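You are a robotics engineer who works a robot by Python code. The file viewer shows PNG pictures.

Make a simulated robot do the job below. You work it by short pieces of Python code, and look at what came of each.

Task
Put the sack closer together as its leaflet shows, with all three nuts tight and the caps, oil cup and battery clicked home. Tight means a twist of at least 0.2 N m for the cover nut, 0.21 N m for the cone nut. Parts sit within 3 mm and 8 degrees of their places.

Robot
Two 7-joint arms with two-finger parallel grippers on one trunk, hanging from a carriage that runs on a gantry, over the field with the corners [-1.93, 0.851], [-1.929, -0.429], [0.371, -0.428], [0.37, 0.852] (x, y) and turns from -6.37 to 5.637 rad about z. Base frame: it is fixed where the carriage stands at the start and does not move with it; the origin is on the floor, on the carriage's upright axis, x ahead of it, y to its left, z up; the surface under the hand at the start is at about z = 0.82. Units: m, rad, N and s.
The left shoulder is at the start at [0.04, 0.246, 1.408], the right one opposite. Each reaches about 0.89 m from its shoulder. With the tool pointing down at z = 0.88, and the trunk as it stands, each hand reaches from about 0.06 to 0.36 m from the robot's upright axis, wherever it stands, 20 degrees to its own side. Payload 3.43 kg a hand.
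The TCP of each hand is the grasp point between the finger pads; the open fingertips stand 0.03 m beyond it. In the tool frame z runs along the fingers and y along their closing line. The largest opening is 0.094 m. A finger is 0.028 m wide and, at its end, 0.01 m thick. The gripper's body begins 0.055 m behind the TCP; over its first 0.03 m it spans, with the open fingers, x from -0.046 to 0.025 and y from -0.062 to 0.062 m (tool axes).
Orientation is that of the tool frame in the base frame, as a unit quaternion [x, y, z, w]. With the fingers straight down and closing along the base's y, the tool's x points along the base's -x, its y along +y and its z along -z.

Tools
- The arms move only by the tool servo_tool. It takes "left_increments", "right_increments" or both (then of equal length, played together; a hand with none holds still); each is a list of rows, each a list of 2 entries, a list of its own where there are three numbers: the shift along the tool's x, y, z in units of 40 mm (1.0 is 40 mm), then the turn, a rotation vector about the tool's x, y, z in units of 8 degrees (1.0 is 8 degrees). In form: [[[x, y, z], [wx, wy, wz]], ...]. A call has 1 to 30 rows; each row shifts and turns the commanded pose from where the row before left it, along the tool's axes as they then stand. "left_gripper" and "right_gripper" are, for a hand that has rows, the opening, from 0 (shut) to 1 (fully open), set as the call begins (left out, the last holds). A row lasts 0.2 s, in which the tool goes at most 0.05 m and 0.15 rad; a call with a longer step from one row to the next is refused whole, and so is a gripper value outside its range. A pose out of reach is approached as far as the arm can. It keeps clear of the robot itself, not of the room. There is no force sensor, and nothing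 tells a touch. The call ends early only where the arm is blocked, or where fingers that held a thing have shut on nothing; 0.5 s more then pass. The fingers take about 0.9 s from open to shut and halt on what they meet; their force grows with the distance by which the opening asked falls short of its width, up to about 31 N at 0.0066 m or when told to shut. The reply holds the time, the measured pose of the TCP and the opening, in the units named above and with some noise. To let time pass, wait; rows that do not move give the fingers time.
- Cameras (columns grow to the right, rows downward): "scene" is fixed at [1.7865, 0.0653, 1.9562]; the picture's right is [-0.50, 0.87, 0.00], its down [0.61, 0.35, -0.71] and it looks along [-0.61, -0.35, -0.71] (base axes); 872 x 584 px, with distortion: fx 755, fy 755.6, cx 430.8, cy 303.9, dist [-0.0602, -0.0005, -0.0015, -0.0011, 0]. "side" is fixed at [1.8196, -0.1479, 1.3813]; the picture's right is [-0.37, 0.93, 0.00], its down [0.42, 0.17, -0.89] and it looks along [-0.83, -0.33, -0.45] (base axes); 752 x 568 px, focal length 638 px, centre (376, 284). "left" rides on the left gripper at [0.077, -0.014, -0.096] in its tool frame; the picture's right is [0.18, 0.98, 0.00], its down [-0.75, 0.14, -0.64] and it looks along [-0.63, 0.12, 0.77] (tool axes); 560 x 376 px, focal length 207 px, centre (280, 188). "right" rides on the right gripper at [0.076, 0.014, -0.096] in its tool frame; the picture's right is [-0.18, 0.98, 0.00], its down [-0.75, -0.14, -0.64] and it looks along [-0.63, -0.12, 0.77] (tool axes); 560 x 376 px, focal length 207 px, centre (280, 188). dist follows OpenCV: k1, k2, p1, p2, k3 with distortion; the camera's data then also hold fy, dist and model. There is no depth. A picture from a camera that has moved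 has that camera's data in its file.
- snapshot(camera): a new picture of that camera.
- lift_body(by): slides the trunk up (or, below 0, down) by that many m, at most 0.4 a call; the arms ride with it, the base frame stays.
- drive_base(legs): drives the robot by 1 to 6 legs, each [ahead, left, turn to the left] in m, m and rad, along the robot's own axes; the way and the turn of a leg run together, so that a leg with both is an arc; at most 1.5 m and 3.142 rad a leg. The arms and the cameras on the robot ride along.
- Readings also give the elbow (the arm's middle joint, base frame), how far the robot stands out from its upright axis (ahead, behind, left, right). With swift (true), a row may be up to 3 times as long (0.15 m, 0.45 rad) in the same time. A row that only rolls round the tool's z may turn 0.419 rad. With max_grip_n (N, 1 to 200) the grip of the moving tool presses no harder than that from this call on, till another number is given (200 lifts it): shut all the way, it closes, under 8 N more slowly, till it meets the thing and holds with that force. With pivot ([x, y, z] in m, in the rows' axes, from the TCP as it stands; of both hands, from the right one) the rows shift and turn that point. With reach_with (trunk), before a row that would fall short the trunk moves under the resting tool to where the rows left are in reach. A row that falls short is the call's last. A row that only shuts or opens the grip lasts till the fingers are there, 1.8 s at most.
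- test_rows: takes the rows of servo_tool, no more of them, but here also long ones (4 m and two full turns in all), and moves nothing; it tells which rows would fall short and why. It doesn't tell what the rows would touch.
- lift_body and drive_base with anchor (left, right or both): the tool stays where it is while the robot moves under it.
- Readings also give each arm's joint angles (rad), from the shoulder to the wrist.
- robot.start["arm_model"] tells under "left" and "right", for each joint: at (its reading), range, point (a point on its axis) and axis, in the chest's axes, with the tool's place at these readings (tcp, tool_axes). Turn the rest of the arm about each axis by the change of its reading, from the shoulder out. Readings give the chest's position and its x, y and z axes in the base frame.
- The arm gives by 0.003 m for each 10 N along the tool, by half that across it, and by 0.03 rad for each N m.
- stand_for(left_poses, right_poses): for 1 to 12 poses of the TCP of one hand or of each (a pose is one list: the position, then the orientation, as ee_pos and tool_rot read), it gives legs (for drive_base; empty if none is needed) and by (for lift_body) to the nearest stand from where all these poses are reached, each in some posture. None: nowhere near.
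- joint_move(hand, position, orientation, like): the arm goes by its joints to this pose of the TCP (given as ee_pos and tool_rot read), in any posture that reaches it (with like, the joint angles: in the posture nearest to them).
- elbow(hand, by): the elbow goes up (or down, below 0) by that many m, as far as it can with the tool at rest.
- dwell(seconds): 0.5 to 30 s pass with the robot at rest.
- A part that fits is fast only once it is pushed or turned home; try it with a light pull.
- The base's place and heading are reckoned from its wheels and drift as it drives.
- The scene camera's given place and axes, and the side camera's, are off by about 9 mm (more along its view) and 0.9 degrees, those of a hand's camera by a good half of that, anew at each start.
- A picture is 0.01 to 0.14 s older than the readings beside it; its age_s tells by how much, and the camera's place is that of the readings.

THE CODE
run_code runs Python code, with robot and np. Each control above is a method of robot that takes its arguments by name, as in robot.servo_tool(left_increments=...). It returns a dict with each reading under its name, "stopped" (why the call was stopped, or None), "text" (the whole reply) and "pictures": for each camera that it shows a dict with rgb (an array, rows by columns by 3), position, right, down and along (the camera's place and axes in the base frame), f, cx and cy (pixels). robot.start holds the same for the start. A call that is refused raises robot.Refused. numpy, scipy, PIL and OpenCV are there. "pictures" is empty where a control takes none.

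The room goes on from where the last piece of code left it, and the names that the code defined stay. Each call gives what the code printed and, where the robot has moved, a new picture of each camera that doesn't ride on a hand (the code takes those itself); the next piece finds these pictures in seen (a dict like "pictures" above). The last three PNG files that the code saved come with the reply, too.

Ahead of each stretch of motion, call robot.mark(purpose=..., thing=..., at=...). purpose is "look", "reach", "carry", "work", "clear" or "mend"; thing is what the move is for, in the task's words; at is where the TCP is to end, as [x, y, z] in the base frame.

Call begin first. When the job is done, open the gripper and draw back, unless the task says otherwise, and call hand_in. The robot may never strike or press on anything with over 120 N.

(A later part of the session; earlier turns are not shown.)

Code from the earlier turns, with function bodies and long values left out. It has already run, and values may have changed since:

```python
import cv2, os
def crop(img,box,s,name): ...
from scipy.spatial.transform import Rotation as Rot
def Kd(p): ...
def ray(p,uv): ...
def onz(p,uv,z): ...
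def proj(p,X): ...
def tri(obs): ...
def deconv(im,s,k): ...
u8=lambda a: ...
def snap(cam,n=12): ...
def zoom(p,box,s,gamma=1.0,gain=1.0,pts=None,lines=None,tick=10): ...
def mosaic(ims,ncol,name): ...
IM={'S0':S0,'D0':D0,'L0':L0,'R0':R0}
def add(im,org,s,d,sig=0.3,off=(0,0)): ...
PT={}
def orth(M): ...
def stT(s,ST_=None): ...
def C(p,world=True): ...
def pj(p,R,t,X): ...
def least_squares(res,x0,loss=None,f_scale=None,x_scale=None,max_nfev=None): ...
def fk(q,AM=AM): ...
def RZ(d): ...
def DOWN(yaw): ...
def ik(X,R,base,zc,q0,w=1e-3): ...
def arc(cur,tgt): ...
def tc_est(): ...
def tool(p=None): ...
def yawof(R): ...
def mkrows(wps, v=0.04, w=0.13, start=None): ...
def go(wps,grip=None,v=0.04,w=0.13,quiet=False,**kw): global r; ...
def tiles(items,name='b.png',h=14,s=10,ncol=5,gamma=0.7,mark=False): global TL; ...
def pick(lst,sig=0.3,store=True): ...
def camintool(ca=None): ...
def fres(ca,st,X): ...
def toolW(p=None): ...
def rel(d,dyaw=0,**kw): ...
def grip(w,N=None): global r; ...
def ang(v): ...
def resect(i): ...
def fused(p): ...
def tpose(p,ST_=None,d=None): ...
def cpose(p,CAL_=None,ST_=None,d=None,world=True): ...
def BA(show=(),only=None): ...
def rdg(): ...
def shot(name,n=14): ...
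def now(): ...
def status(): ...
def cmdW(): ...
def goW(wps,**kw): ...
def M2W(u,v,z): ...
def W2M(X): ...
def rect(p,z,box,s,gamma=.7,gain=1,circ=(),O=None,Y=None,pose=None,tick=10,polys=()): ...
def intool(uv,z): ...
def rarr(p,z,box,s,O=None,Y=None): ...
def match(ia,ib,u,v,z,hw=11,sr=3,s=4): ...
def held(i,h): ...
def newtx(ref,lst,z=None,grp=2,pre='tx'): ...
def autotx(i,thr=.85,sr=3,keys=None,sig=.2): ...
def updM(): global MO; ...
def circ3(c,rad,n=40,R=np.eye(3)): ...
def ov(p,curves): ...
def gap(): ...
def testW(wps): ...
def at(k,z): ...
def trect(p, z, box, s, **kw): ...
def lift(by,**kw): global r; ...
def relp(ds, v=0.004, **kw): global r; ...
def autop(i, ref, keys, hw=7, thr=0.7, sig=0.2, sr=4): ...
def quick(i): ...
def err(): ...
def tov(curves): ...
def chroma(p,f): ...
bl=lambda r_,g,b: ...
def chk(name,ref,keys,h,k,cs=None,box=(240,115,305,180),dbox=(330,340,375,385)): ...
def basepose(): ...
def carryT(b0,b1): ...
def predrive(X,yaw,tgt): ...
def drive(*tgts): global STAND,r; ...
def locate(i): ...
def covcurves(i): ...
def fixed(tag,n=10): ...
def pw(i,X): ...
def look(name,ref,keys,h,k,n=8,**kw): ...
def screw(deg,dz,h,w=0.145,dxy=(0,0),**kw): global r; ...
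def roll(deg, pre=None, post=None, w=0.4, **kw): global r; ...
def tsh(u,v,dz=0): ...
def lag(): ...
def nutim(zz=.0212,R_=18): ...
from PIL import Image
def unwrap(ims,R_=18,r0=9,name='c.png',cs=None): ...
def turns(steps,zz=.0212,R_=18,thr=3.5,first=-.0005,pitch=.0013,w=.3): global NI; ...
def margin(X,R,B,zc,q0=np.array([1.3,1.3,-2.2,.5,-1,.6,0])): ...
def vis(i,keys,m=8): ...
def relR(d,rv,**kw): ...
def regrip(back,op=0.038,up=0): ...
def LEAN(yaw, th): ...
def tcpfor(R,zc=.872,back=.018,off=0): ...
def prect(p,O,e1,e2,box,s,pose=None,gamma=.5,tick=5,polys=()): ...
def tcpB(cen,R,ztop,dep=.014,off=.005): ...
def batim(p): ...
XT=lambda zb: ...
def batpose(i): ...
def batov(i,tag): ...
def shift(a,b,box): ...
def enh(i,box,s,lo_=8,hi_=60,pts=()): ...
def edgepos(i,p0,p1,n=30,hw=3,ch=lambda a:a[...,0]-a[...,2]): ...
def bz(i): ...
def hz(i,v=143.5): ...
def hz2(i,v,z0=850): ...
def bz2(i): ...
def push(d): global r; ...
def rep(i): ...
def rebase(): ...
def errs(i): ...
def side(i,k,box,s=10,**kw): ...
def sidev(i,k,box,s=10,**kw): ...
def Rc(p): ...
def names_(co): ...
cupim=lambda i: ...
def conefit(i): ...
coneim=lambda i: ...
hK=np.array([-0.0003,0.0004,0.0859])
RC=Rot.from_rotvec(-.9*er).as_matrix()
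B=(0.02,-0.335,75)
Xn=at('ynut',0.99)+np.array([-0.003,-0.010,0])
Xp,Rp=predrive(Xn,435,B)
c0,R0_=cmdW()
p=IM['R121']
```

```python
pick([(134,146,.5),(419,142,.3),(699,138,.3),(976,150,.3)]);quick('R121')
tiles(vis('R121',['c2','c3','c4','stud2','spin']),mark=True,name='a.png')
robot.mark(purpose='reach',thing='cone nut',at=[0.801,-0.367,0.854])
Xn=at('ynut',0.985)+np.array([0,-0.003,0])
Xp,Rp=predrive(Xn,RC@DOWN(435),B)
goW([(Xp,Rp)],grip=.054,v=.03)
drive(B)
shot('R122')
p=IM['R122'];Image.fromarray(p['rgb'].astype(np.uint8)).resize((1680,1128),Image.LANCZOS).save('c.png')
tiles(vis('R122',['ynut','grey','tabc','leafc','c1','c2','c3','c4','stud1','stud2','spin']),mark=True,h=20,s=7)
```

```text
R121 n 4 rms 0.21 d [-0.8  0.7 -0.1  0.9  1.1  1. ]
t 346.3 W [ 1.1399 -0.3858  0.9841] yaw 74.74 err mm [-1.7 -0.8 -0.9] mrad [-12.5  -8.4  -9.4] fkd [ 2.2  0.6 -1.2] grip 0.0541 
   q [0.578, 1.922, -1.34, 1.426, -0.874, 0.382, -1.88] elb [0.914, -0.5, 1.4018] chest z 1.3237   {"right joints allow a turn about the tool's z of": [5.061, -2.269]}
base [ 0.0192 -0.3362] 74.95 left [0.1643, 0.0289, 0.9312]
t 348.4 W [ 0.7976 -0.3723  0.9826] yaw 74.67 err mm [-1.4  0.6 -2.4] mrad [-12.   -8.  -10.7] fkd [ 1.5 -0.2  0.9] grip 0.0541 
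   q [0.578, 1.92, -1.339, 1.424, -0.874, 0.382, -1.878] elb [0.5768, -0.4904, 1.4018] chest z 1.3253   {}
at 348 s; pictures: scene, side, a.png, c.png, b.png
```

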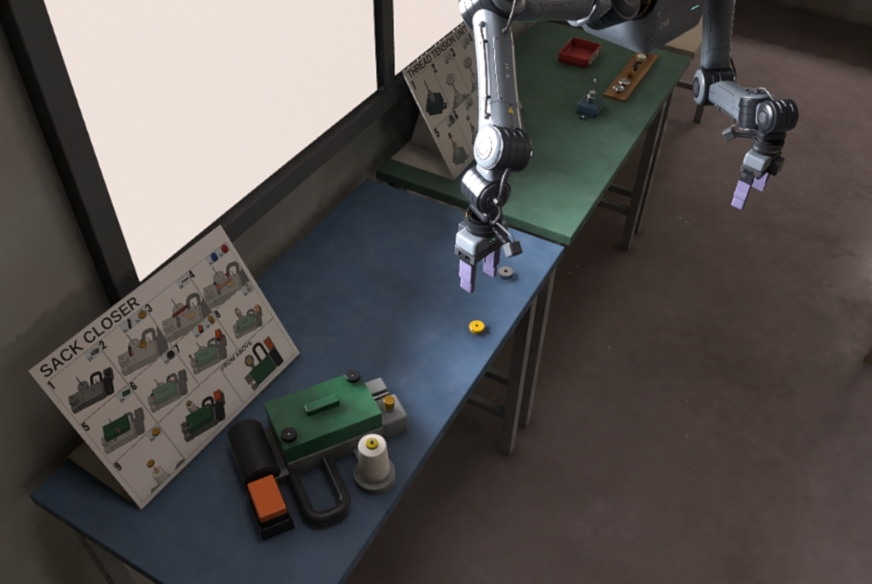

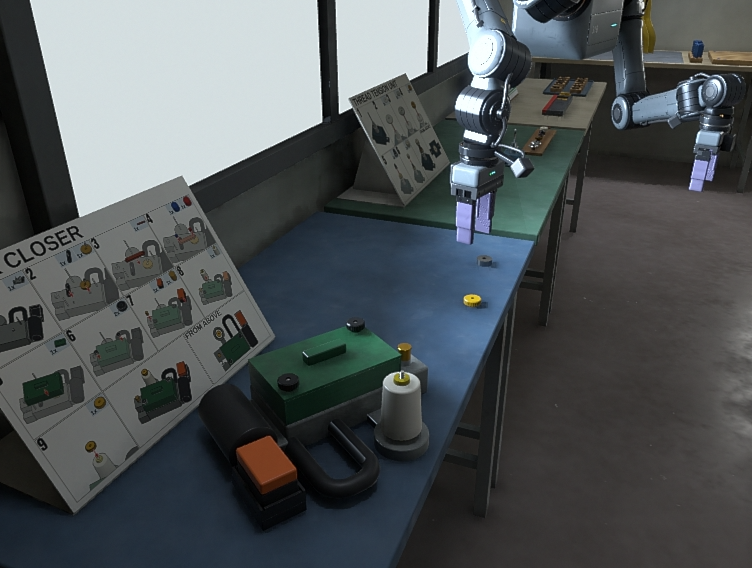

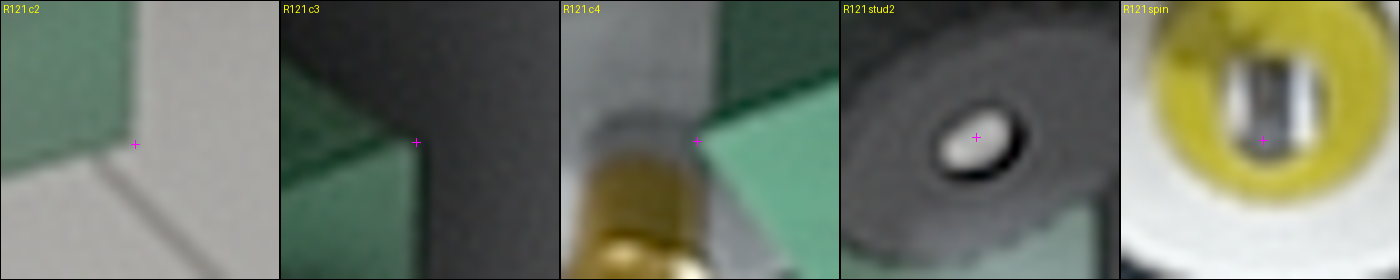

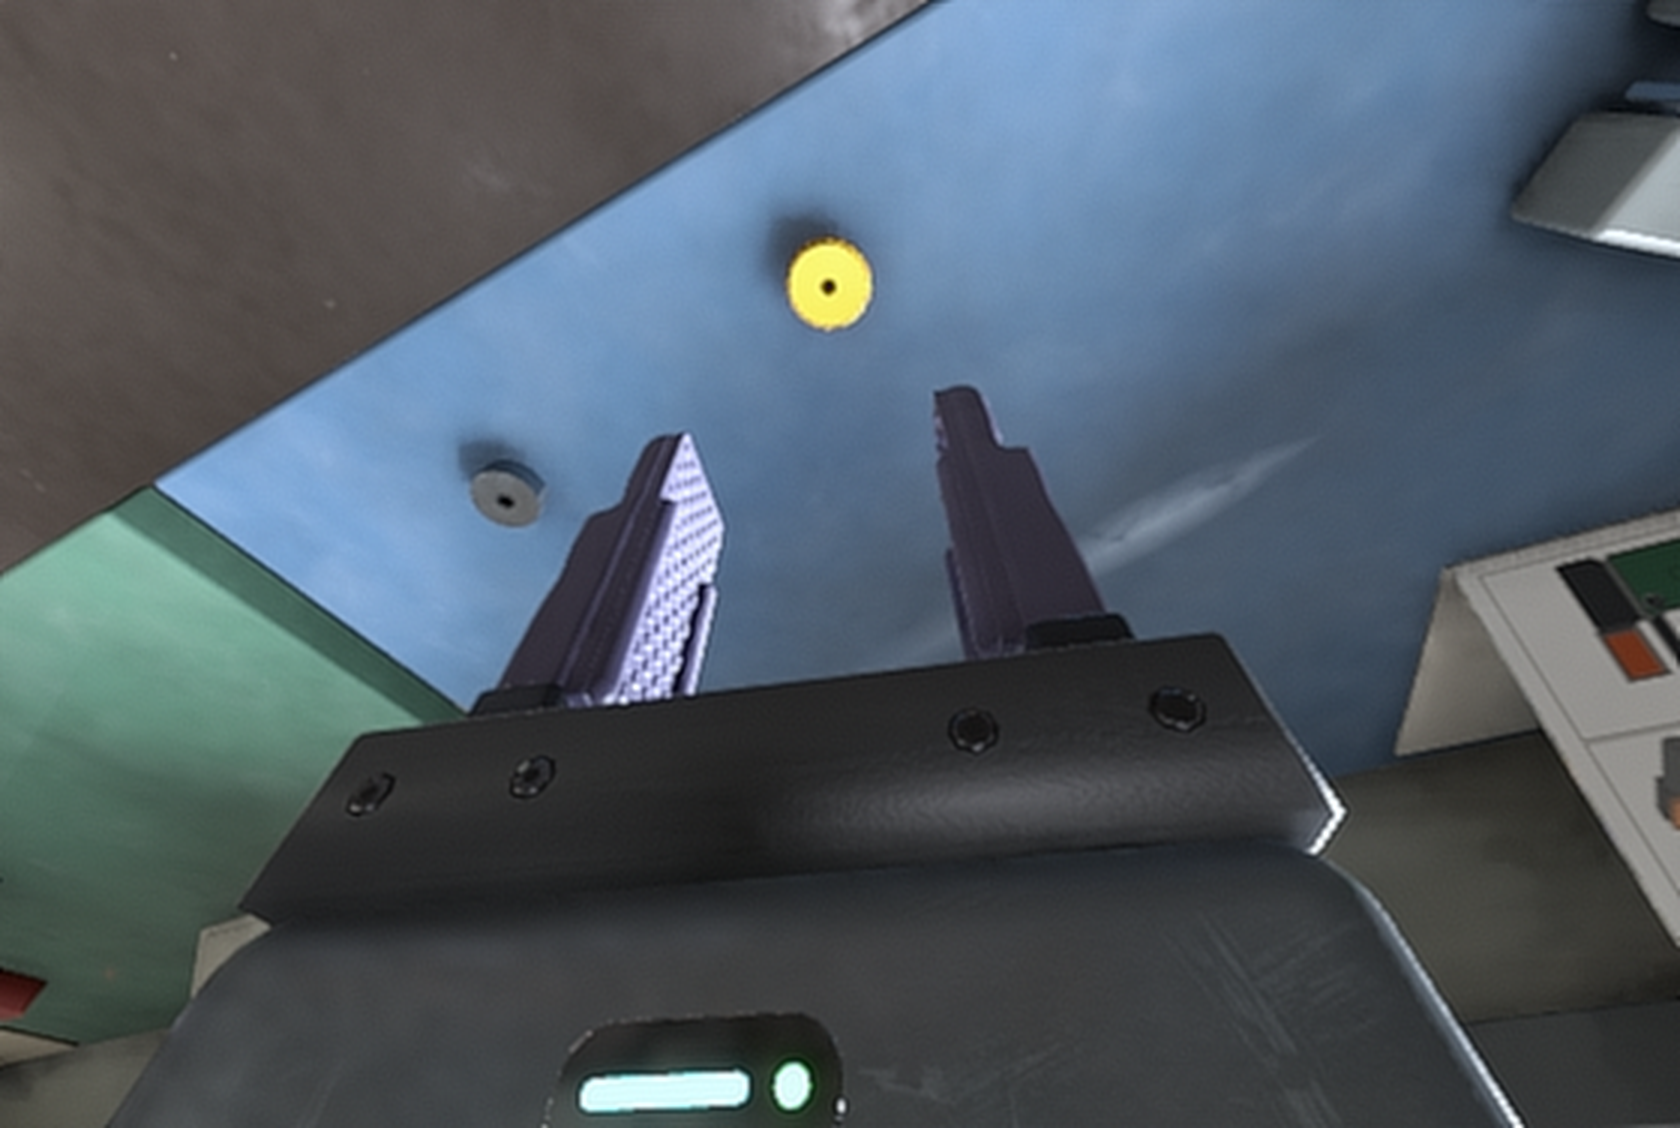

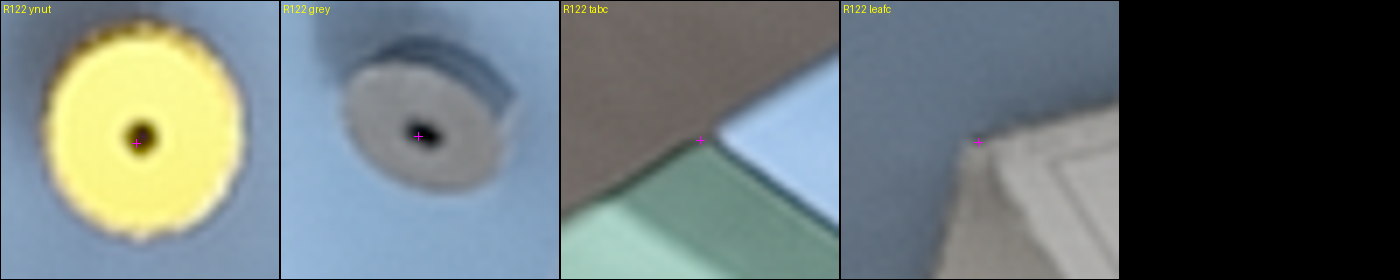

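```python
o=pick([(141.5,137,.2),(424,136,.3),(716,133,.8),(975,141,.6)]);locate('R122')
Xy=onz(C(IM['R122']),o[('R122','ynut')],0.833);print(Xy,PT['ynut'])
e,er=errs('R122');RC=Rot.from_rotvec(-.95*er).as_matrix()
goW([(at(Xy,0.882)-e,RC@DOWN(435))],v=.03)
shot('R123');print([a*1e3 for a in errs('R123')], tpose(IM['R123'])[1][:,2]*1e3)
tiles(vis('R123',['ynut','grey','tabc']),mark=True,h=30,s=8,ncol=3)
```

```text
R122 n 4 rms 0.69 d [-0.   0.   0.6 -0.2  0.1 -0.1] stand [-2.3  1.3 -0.9]
[ 0.8009 -0.3672  0.833 ] [ 0.8008 -0.3674  0.833 ]
t 349.7 W [ 0.8046 -0.3695  0.8816] yaw 75.04 err mm [ 2.4 -1.7 -2.2] mrad [-13.7  -6.7  -9.6] fkd [ 0.3  0.7 -0.9] grip 0.0541 
   q [0.522, 1.696, -1.461, 1.234, -0.689, 0.377, -1.85] elb [0.5974, -0.4502, 1.3379] chest z 1.3239   {"right joints allow a turn about the tool's z of": [4.887, -1.222]}
[array([ 2.357 , -1.6633, -2.1725]), array([-13.6739,  -6.6642,  -9.5697])] [  -0.8418   -2.0753 -999.9975]
at 350 s; pictures: scene, side, b.png
```

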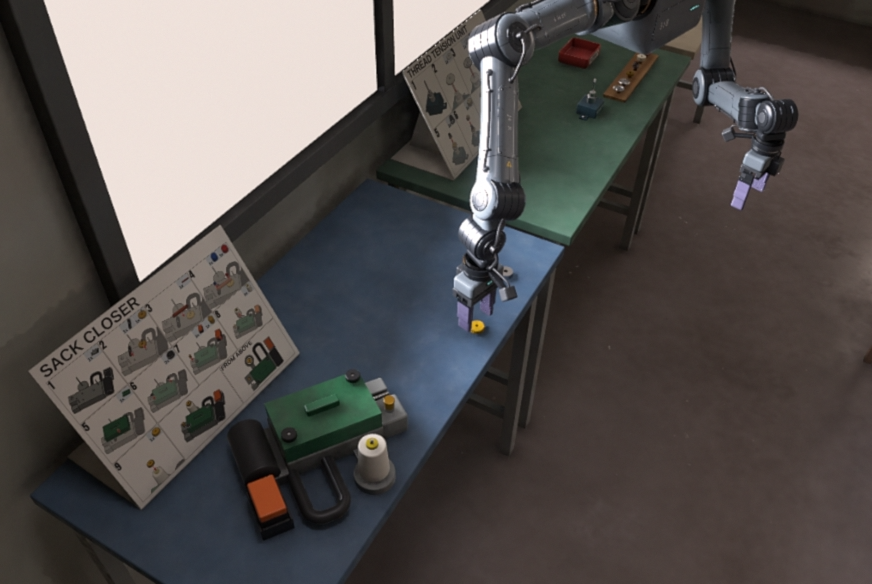

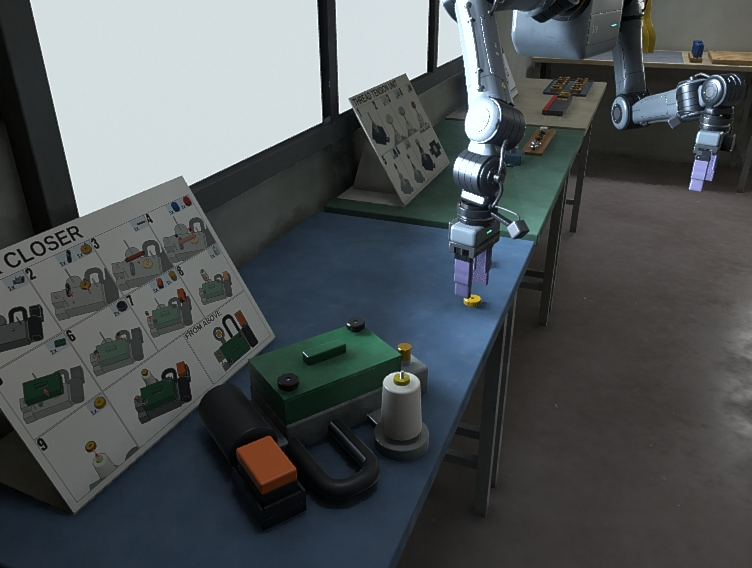

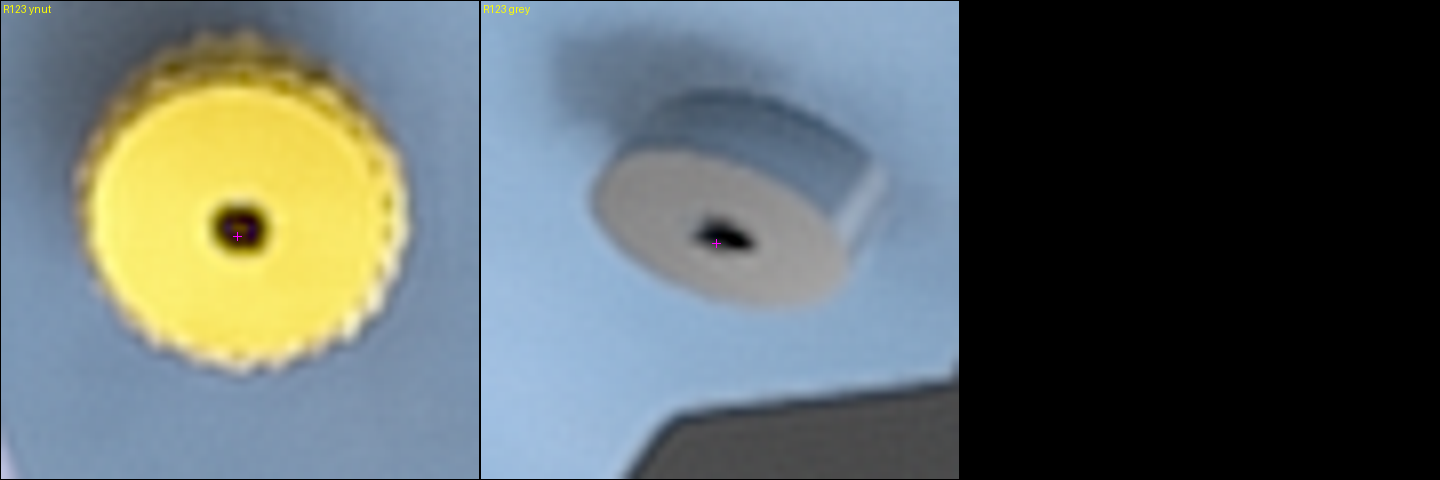

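```python
o=pick([(240.5,228.5,.2),(723,236,.3)])
Xy=onz(C(IM['R123']),o[('R123','ynut')],0.833);t_,R_=tpose(IM['R123']);print(Xy,t_)
d_=at(Xy,0.8538)-t_;print(d_)
c0,R0_=cmdW();Rn_=Rot.from_rotvec((.002,-.0008,0)).as_matrix()@R0_
goW([(c0+d_*[1,1,.5],Rn_),(c0+d_,Rn_)],v=.01)
shot('R124');print([a*1e3 for a in errs('R124')], tpose(IM['R124'])[1][:,2]*1e3)
t_,R_=tpose(IM['R124']);zz_=t_[2]-.833;print(zz_)
fixed('y0')
mosaic([trect(IM['R124'],zz_,(-30,-30,30,30),10,tick=5,gamma=1.1,circ=[(0,0.3,16),(0,.3,3)]),zoom(IM['Dy0'],(445,270,505,330),10,0.8)],2,'b.png')
```

```text
[ 0.8014 -0.3668  0.833 ] [ 0.8046 -0.3695  0.8816]
[-0.0033  0.0027 -0.0278]
t 350.9 W [ 0.8016 -0.3658  0.8538] yaw 75.02 err mm [ 2.6 -0.7 -2.2] mrad [-14.8  -5.3  -9.8] fkd [ 1.6 -0.2  0.1] grip 0.0541 
   q [0.501, 1.635, -1.484, 1.187, -0.637, 0.372, -1.829] elb [0.5985, -0.4442, 1.3205] chest z 1.3239   {"right joints allow a turn about the tool's z of": [4.887, -1.222]}
[array([ 2.6172, -0.6804, -2.1562]), array([-14.8464,  -5.2763,  -9.8325])] [  -1.4146   -1.2478 -999.9982]
0.020816315496820614
at 351 s; pictures: scene, side, b.png
```

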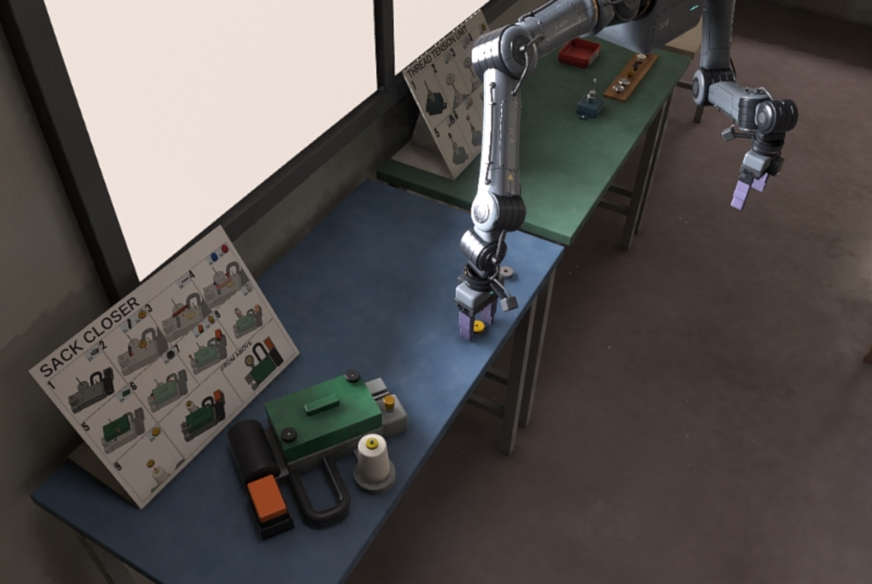

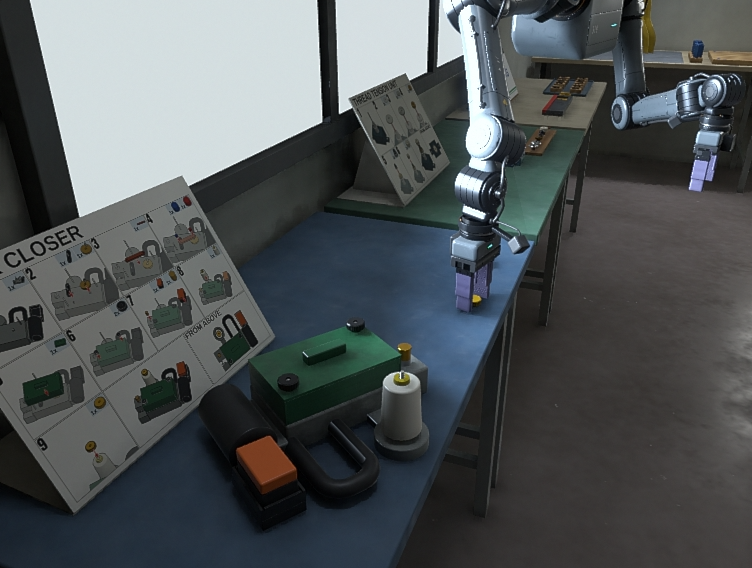

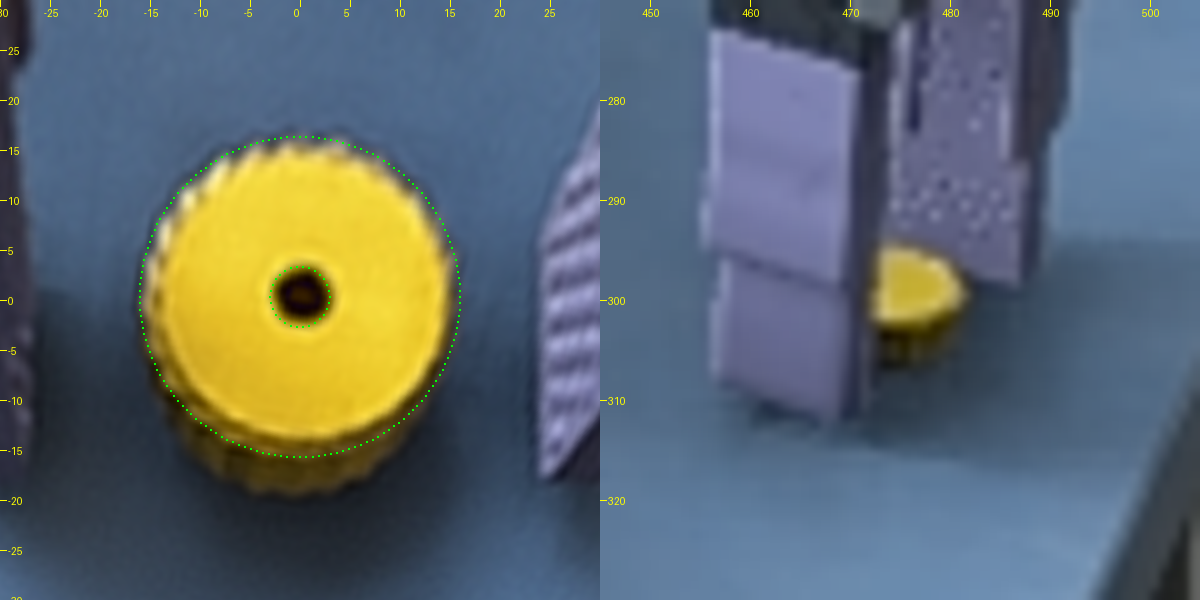

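```python
grip(0)
shot('R125');print([a*1e3 for a in errs('R125')], tpose(IM['R125'])[1][:,2]*1e3)
zy=tpose(IM['R125'])[0][2]-.833;print(zy)
yim=lambda i,z=None:trect(IM[i],zy if z is None else z,(-25,-25,25,25),10,tick=5,gamma=1.1,circ=[(0,0.3,15),(0,.3,3)])
def holefit(i,z=None,r0=2.7):
    z=zy if z is None else z
    a=np.array(trect(IM[i],z,(-10,-10,10,10),10,tick=1000,gamma=1)).astype('f4')[...,0];c=np.zeros(2);angs=np.linspace(0,360,36,endpoint=False)
    for it in range(4):
        s_=np.linspace(-1.6,1.6,61);n_=np.c_[np.cos(np.radians(angs)),np.sin(np.radians(angs))];P_=c+n_[:,None]*(r0+s_)[None,:,None]
        v=cv2.remap(a,((P_[...,0]+10)*10-.5).astype('f4'),((10-P_[...,1])*10-.5).astype('f4'),cv2.INTER_LINEAR);g=np.clip(np.gradient(v,axis=1),0,None)**3;dr=(g*s_).sum(1)/g.sum(1)
        sol=np.linalg.lstsq(np.c_[n_,np.ones(len(n_))],dr,rcond=None)[0];c=c+sol[:2];r0+=sol[2]
    print(i,'hole',c.round(2),round(r0,2));return c
holefit('R124');holefit('R125')
mosaic([yim('R124'),yim('R125')],2,'b.png')
```

```text
t 351.9 W [ 0.8015 -0.3658  0.8537] yaw 75.05 err mm [ 2.4 -0.7 -2.3] mrad [-15.   -5.5  -9.4] fkd [ 1.1  0.1 -0.2] grip 0.03 
   q [0.501, 1.635, -1.484, 1.189, -0.637, 0.37, -1.829] elb [0.5985, -0.4442, 1.3205] chest z 1.3239   {"right joints allow a turn about the tool's z of": [4.887, -1.222]}
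[array([ 2.4268, -0.6737, -2.2899]), array([-14.9802,  -5.5312,  -9.42  ])] [  -1.1629   -1.3846 -999.9984]
0.02068259212983703
R124 hole [0.27 0.35] 2.7
R125 hole [-0.42  0.39] 2.74
at 352 s; pictures: scene, side, b.png
```

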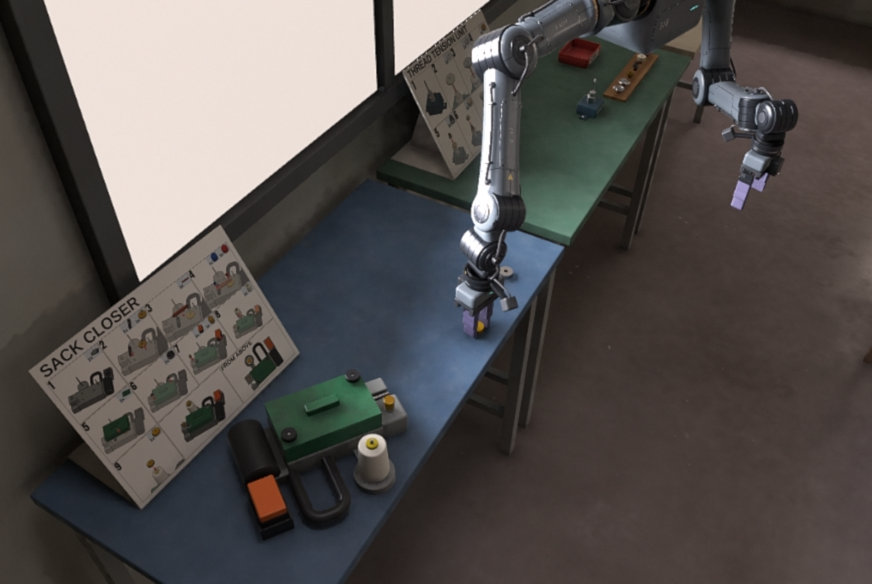

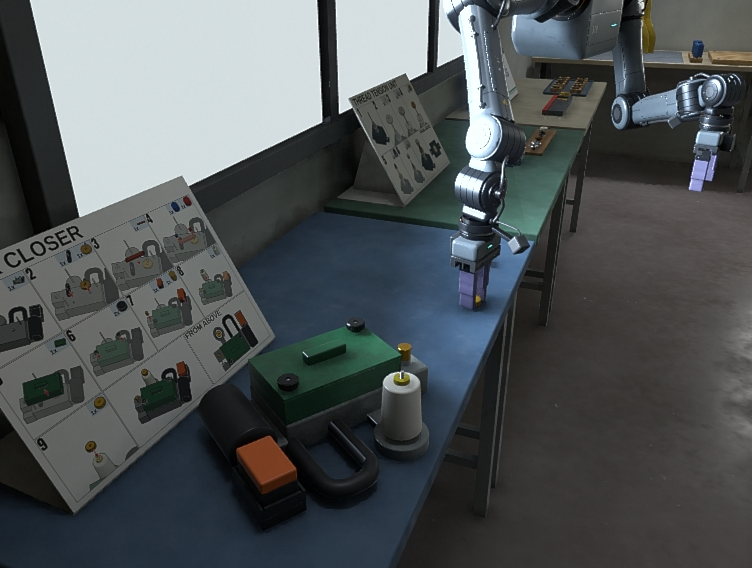

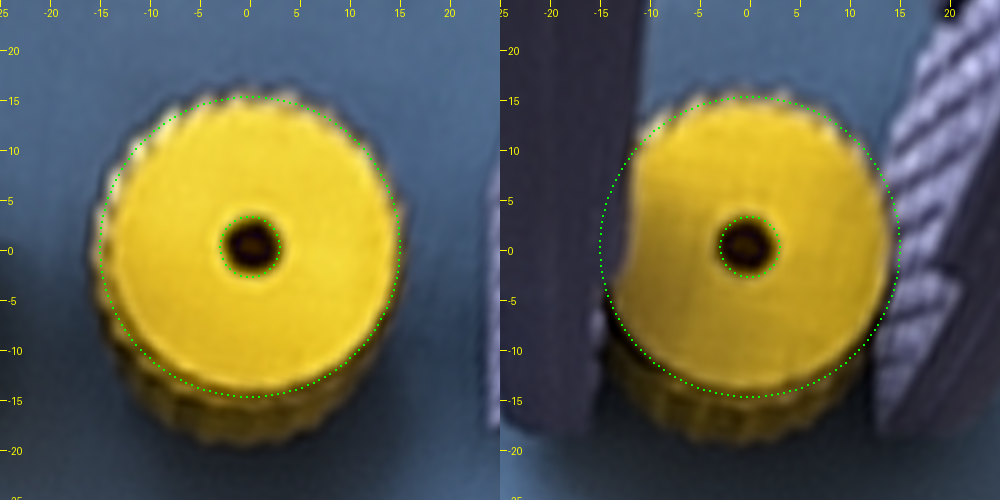

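```python
hY=np.array([-0.00039,0.00042,zy+.012])
robot.mark(purpose='carry',thing='cone nut',at=[1.207,-0.359,0.965])
B2=(0.364,-0.345,75)
Xp,Rp=predrive(at('spin',1.012)+np.array([0,-.003,0]),RC@DOWN(466),B2);print(Xp)
c0,R0_=cmdW()
goW([(c0+np.array([0.003,0,.04]),R0_),(Xp,Rp)],v=.03)
drive(B2)
shot('R126');holefit('R126')
p=IM['R126'];Image.fromarray(p['rgb'].astype(np.uint8)).resize((1680,1128),Image.LANCZOS).save('c.png')
tiles(vis('R126',['grey','tabc','leafc','c1','c2','c3','c4','stud1','stud2','spin']),mark=True)
```

```text
[ 0.8638 -0.3548  1.012 ]
t 353.8 W [ 0.864  -0.3567  1.0095] yaw 105.76 err mm [ 0.2 -1.9 -2.5] mrad [ -9.6  -8.3 -13.5] fkd [ 1.   0.5 -0.2] grip 0.03 
   q [0.428, 1.719, -0.965, 0.962, -1.194, 0.41, -2.738] elb [0.5968, -0.4447, 1.3536] chest z 1.3237   {"right joints allow a turn about the tool's z of": [5.76, -1.92]}
base [ 0.3644 -0.3443] 75.03 left [0.5086, 0.0184, 0.9318]
t 356.3 W [ 1.2084 -0.3641  1.0104] yaw 105.75 err mm [ 1.1 -2.6 -1.6] mrad [-10.9 -10.4 -15.1] fkd [ 0.4  0.9 -0.1] grip 0.03 
   q [0.426, 1.717, -0.962, 0.958, -1.196, 0.408, -2.74] elb [0.9431, -0.4499, 1.3528] chest z 1.3247   {}
R126 hole [-0.4   0.44] 2.75
at 356 s; pictures: scene, side, c.png, b.png
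```

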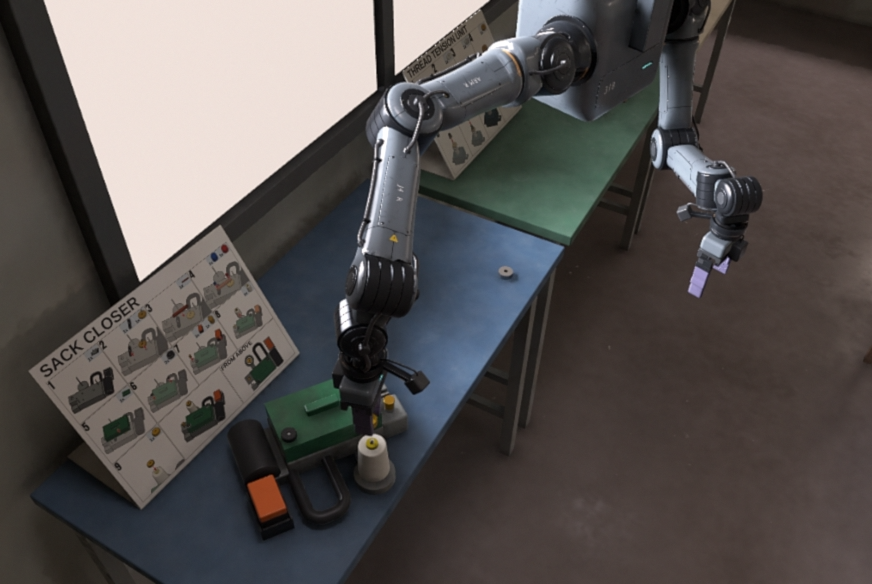

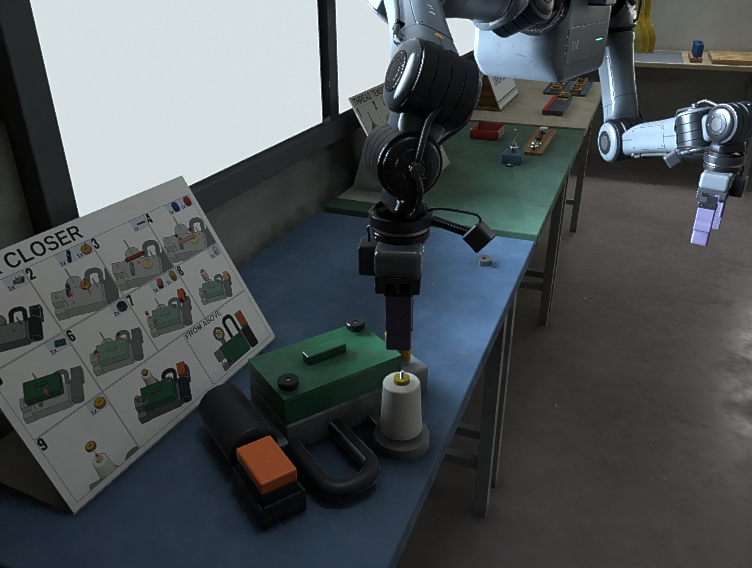

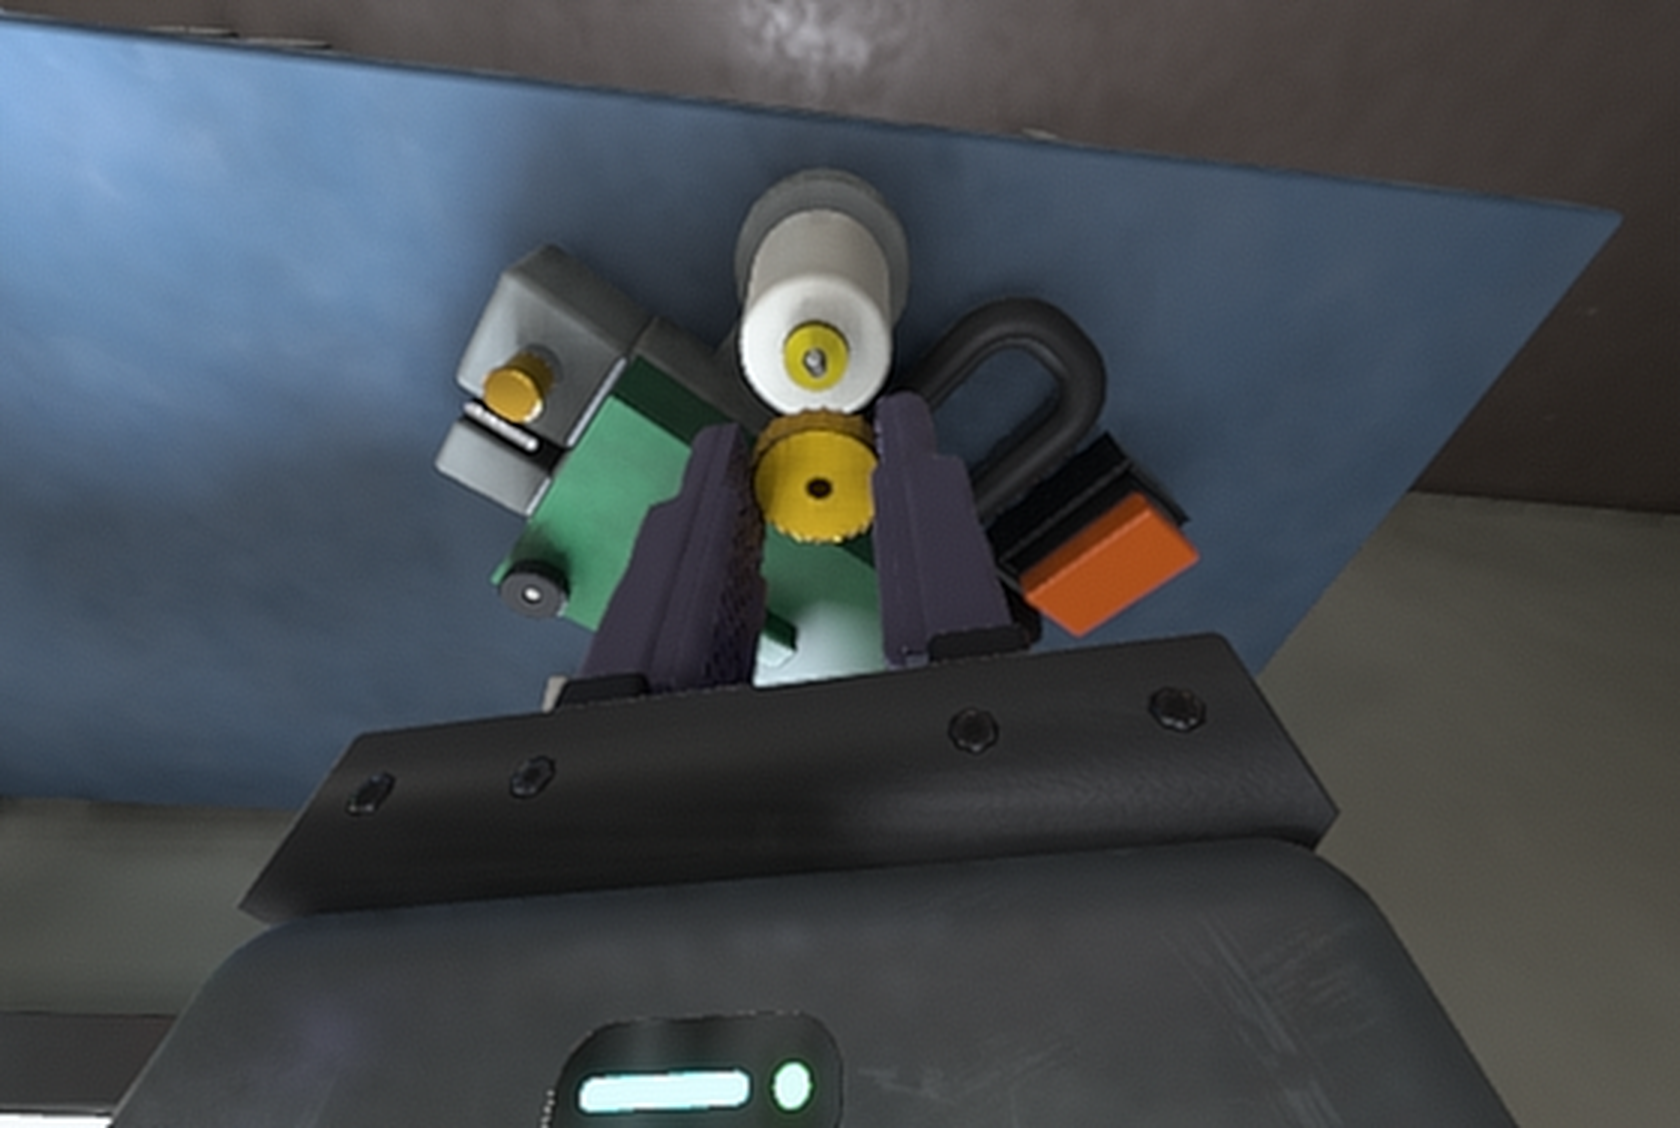

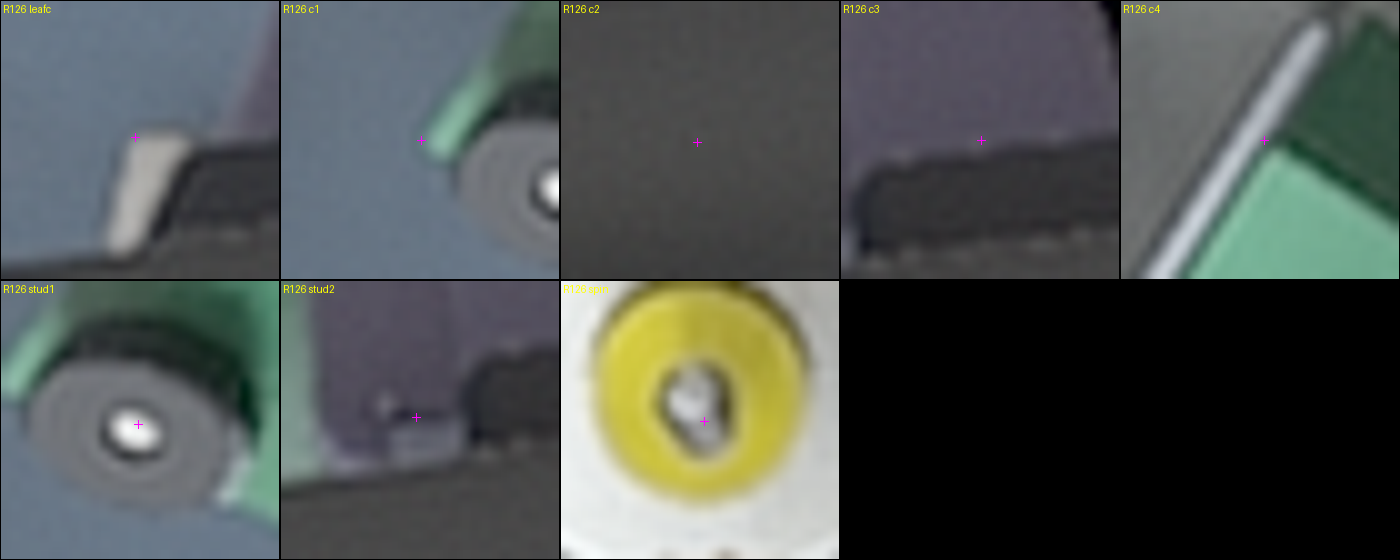

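```python
pick([(133,134,.7),(424,153,.5),(1271,144,.3),(136,430,.3),(701,431,.5)]);locate('R126')
print('target-held',((PT['spin']-held('R126',hY))*1e3).round(2))
us,vs,_=W2M(PT['spin'])
ims=[]
for i in ('R126','R121','R120'):
    for z,cc in ((.9243,[(us,vs,9.6),(us,vs,3.4)]),(.9326,[(us,vs,2.2)])):
        ims.append(rect(IM[i],z,(us-13,vs-13,us+13,vs+13),17,gamma=1,circ=cc,tick=2))
mosaic([ims[0],ims[2],ims[4],ims[1],ims[3],ims[5]],3,'b.png')
print([a*1e3 for a in errs('R126')], tpose(IM['R126'])[1][:,2]*1e3)
```

```text
R126 n 5 rms 0.44 d [-0.  -0.  -0.1  0.3 -0.1  0.3] stand [-2.5  0.4  0.7]
target-held [ -2.04   4.14 -44.99]
[array([ 1.1445, -2.5974, -1.7401]), array([-10.5598, -10.5496, -14.7943])] [   3.067     1.016  -999.9948]
at 356 s; pictures: b.png
```

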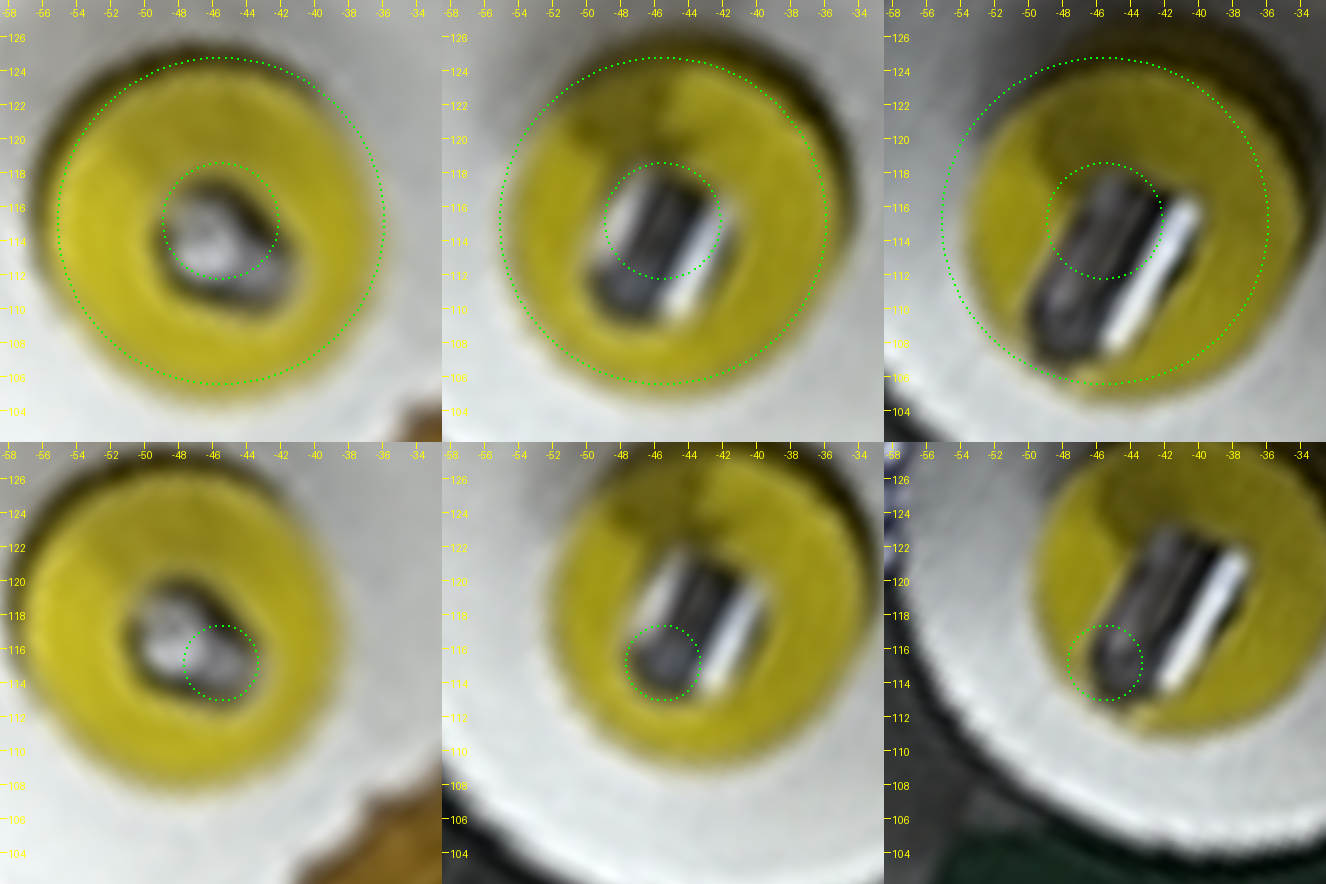

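```python
PT['spinT']=PT['spin']+np.array([0,-.0003,0])
d_=PT['spinT']-held('R126',hY)+np.array([0,0,.003])
c0,R0_=cmdW();Rn_=Rot.from_rotvec((-.001,.002,0)).as_matrix()@R0_@RZ(-6)
goW([(c0+d_*[1,1,.7],Rn_),(c0+d_,Rn_)],v=.012)
look('R127','R126',['c1','c4','stud1'],hY,'spinT');holefit('R127')
print([a*1e3 for a in errs('R127')], tpose(IM['R127'])[1][:,2]*1e3)
p=IM['R127'];Image.fromarray(p['rgb'].astype(np.uint8)).resize((1680,1128),Image.LANCZOS).save('c.png')
tiles(vis('R127',['leafc','c1','c4','stud1']),mark=True)
mosaic([rect(IM[i],.839,(us-45,vs-45,us+45,vs+45),7,gamma=.8,circ=[(us,vs,35)],tick=10) for i in ('R126','R127')],2,'a.png')
```

```text
t 357.7 W [ 1.206  -0.3596  0.9686] yaw 111.69 err mm [ 1.  -2.6 -1.4] mrad [ -7.3  -7.8 -17.8] fkd [ 1.3 -0.1  0.5] grip 0.03 
   q [0.389, 1.656, -0.998, 0.932, -1.105, 0.417, -2.805] elb [0.9447, -0.4437, 1.3309] chest z 1.3247   {"right joints allow a turn about the tool's z of": [5.76, -0.175]}
R127 [('c1', [-0.1, -0.71], 0.86), ('c4', [-2.44, -0.05], 0.81), ('stud1', [-0.42, -0.61], 0.96)]
R127 n 3 rms 0.9 d [ 1.  -1.2 -0.3  0.4 -1.1 -2.4]
target-held [-0.75  1.1  -2.96]
R127 hole [-0.42  0.43] 2.77
[array([ 1.9936, -3.8402, -1.7758]), array([ -6.9114,  -8.8802, -20.1847])] [  -0.551     3.7333 -999.9929]
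at 358 s; pictures: scene, side, c.png, b.png, a.png
```

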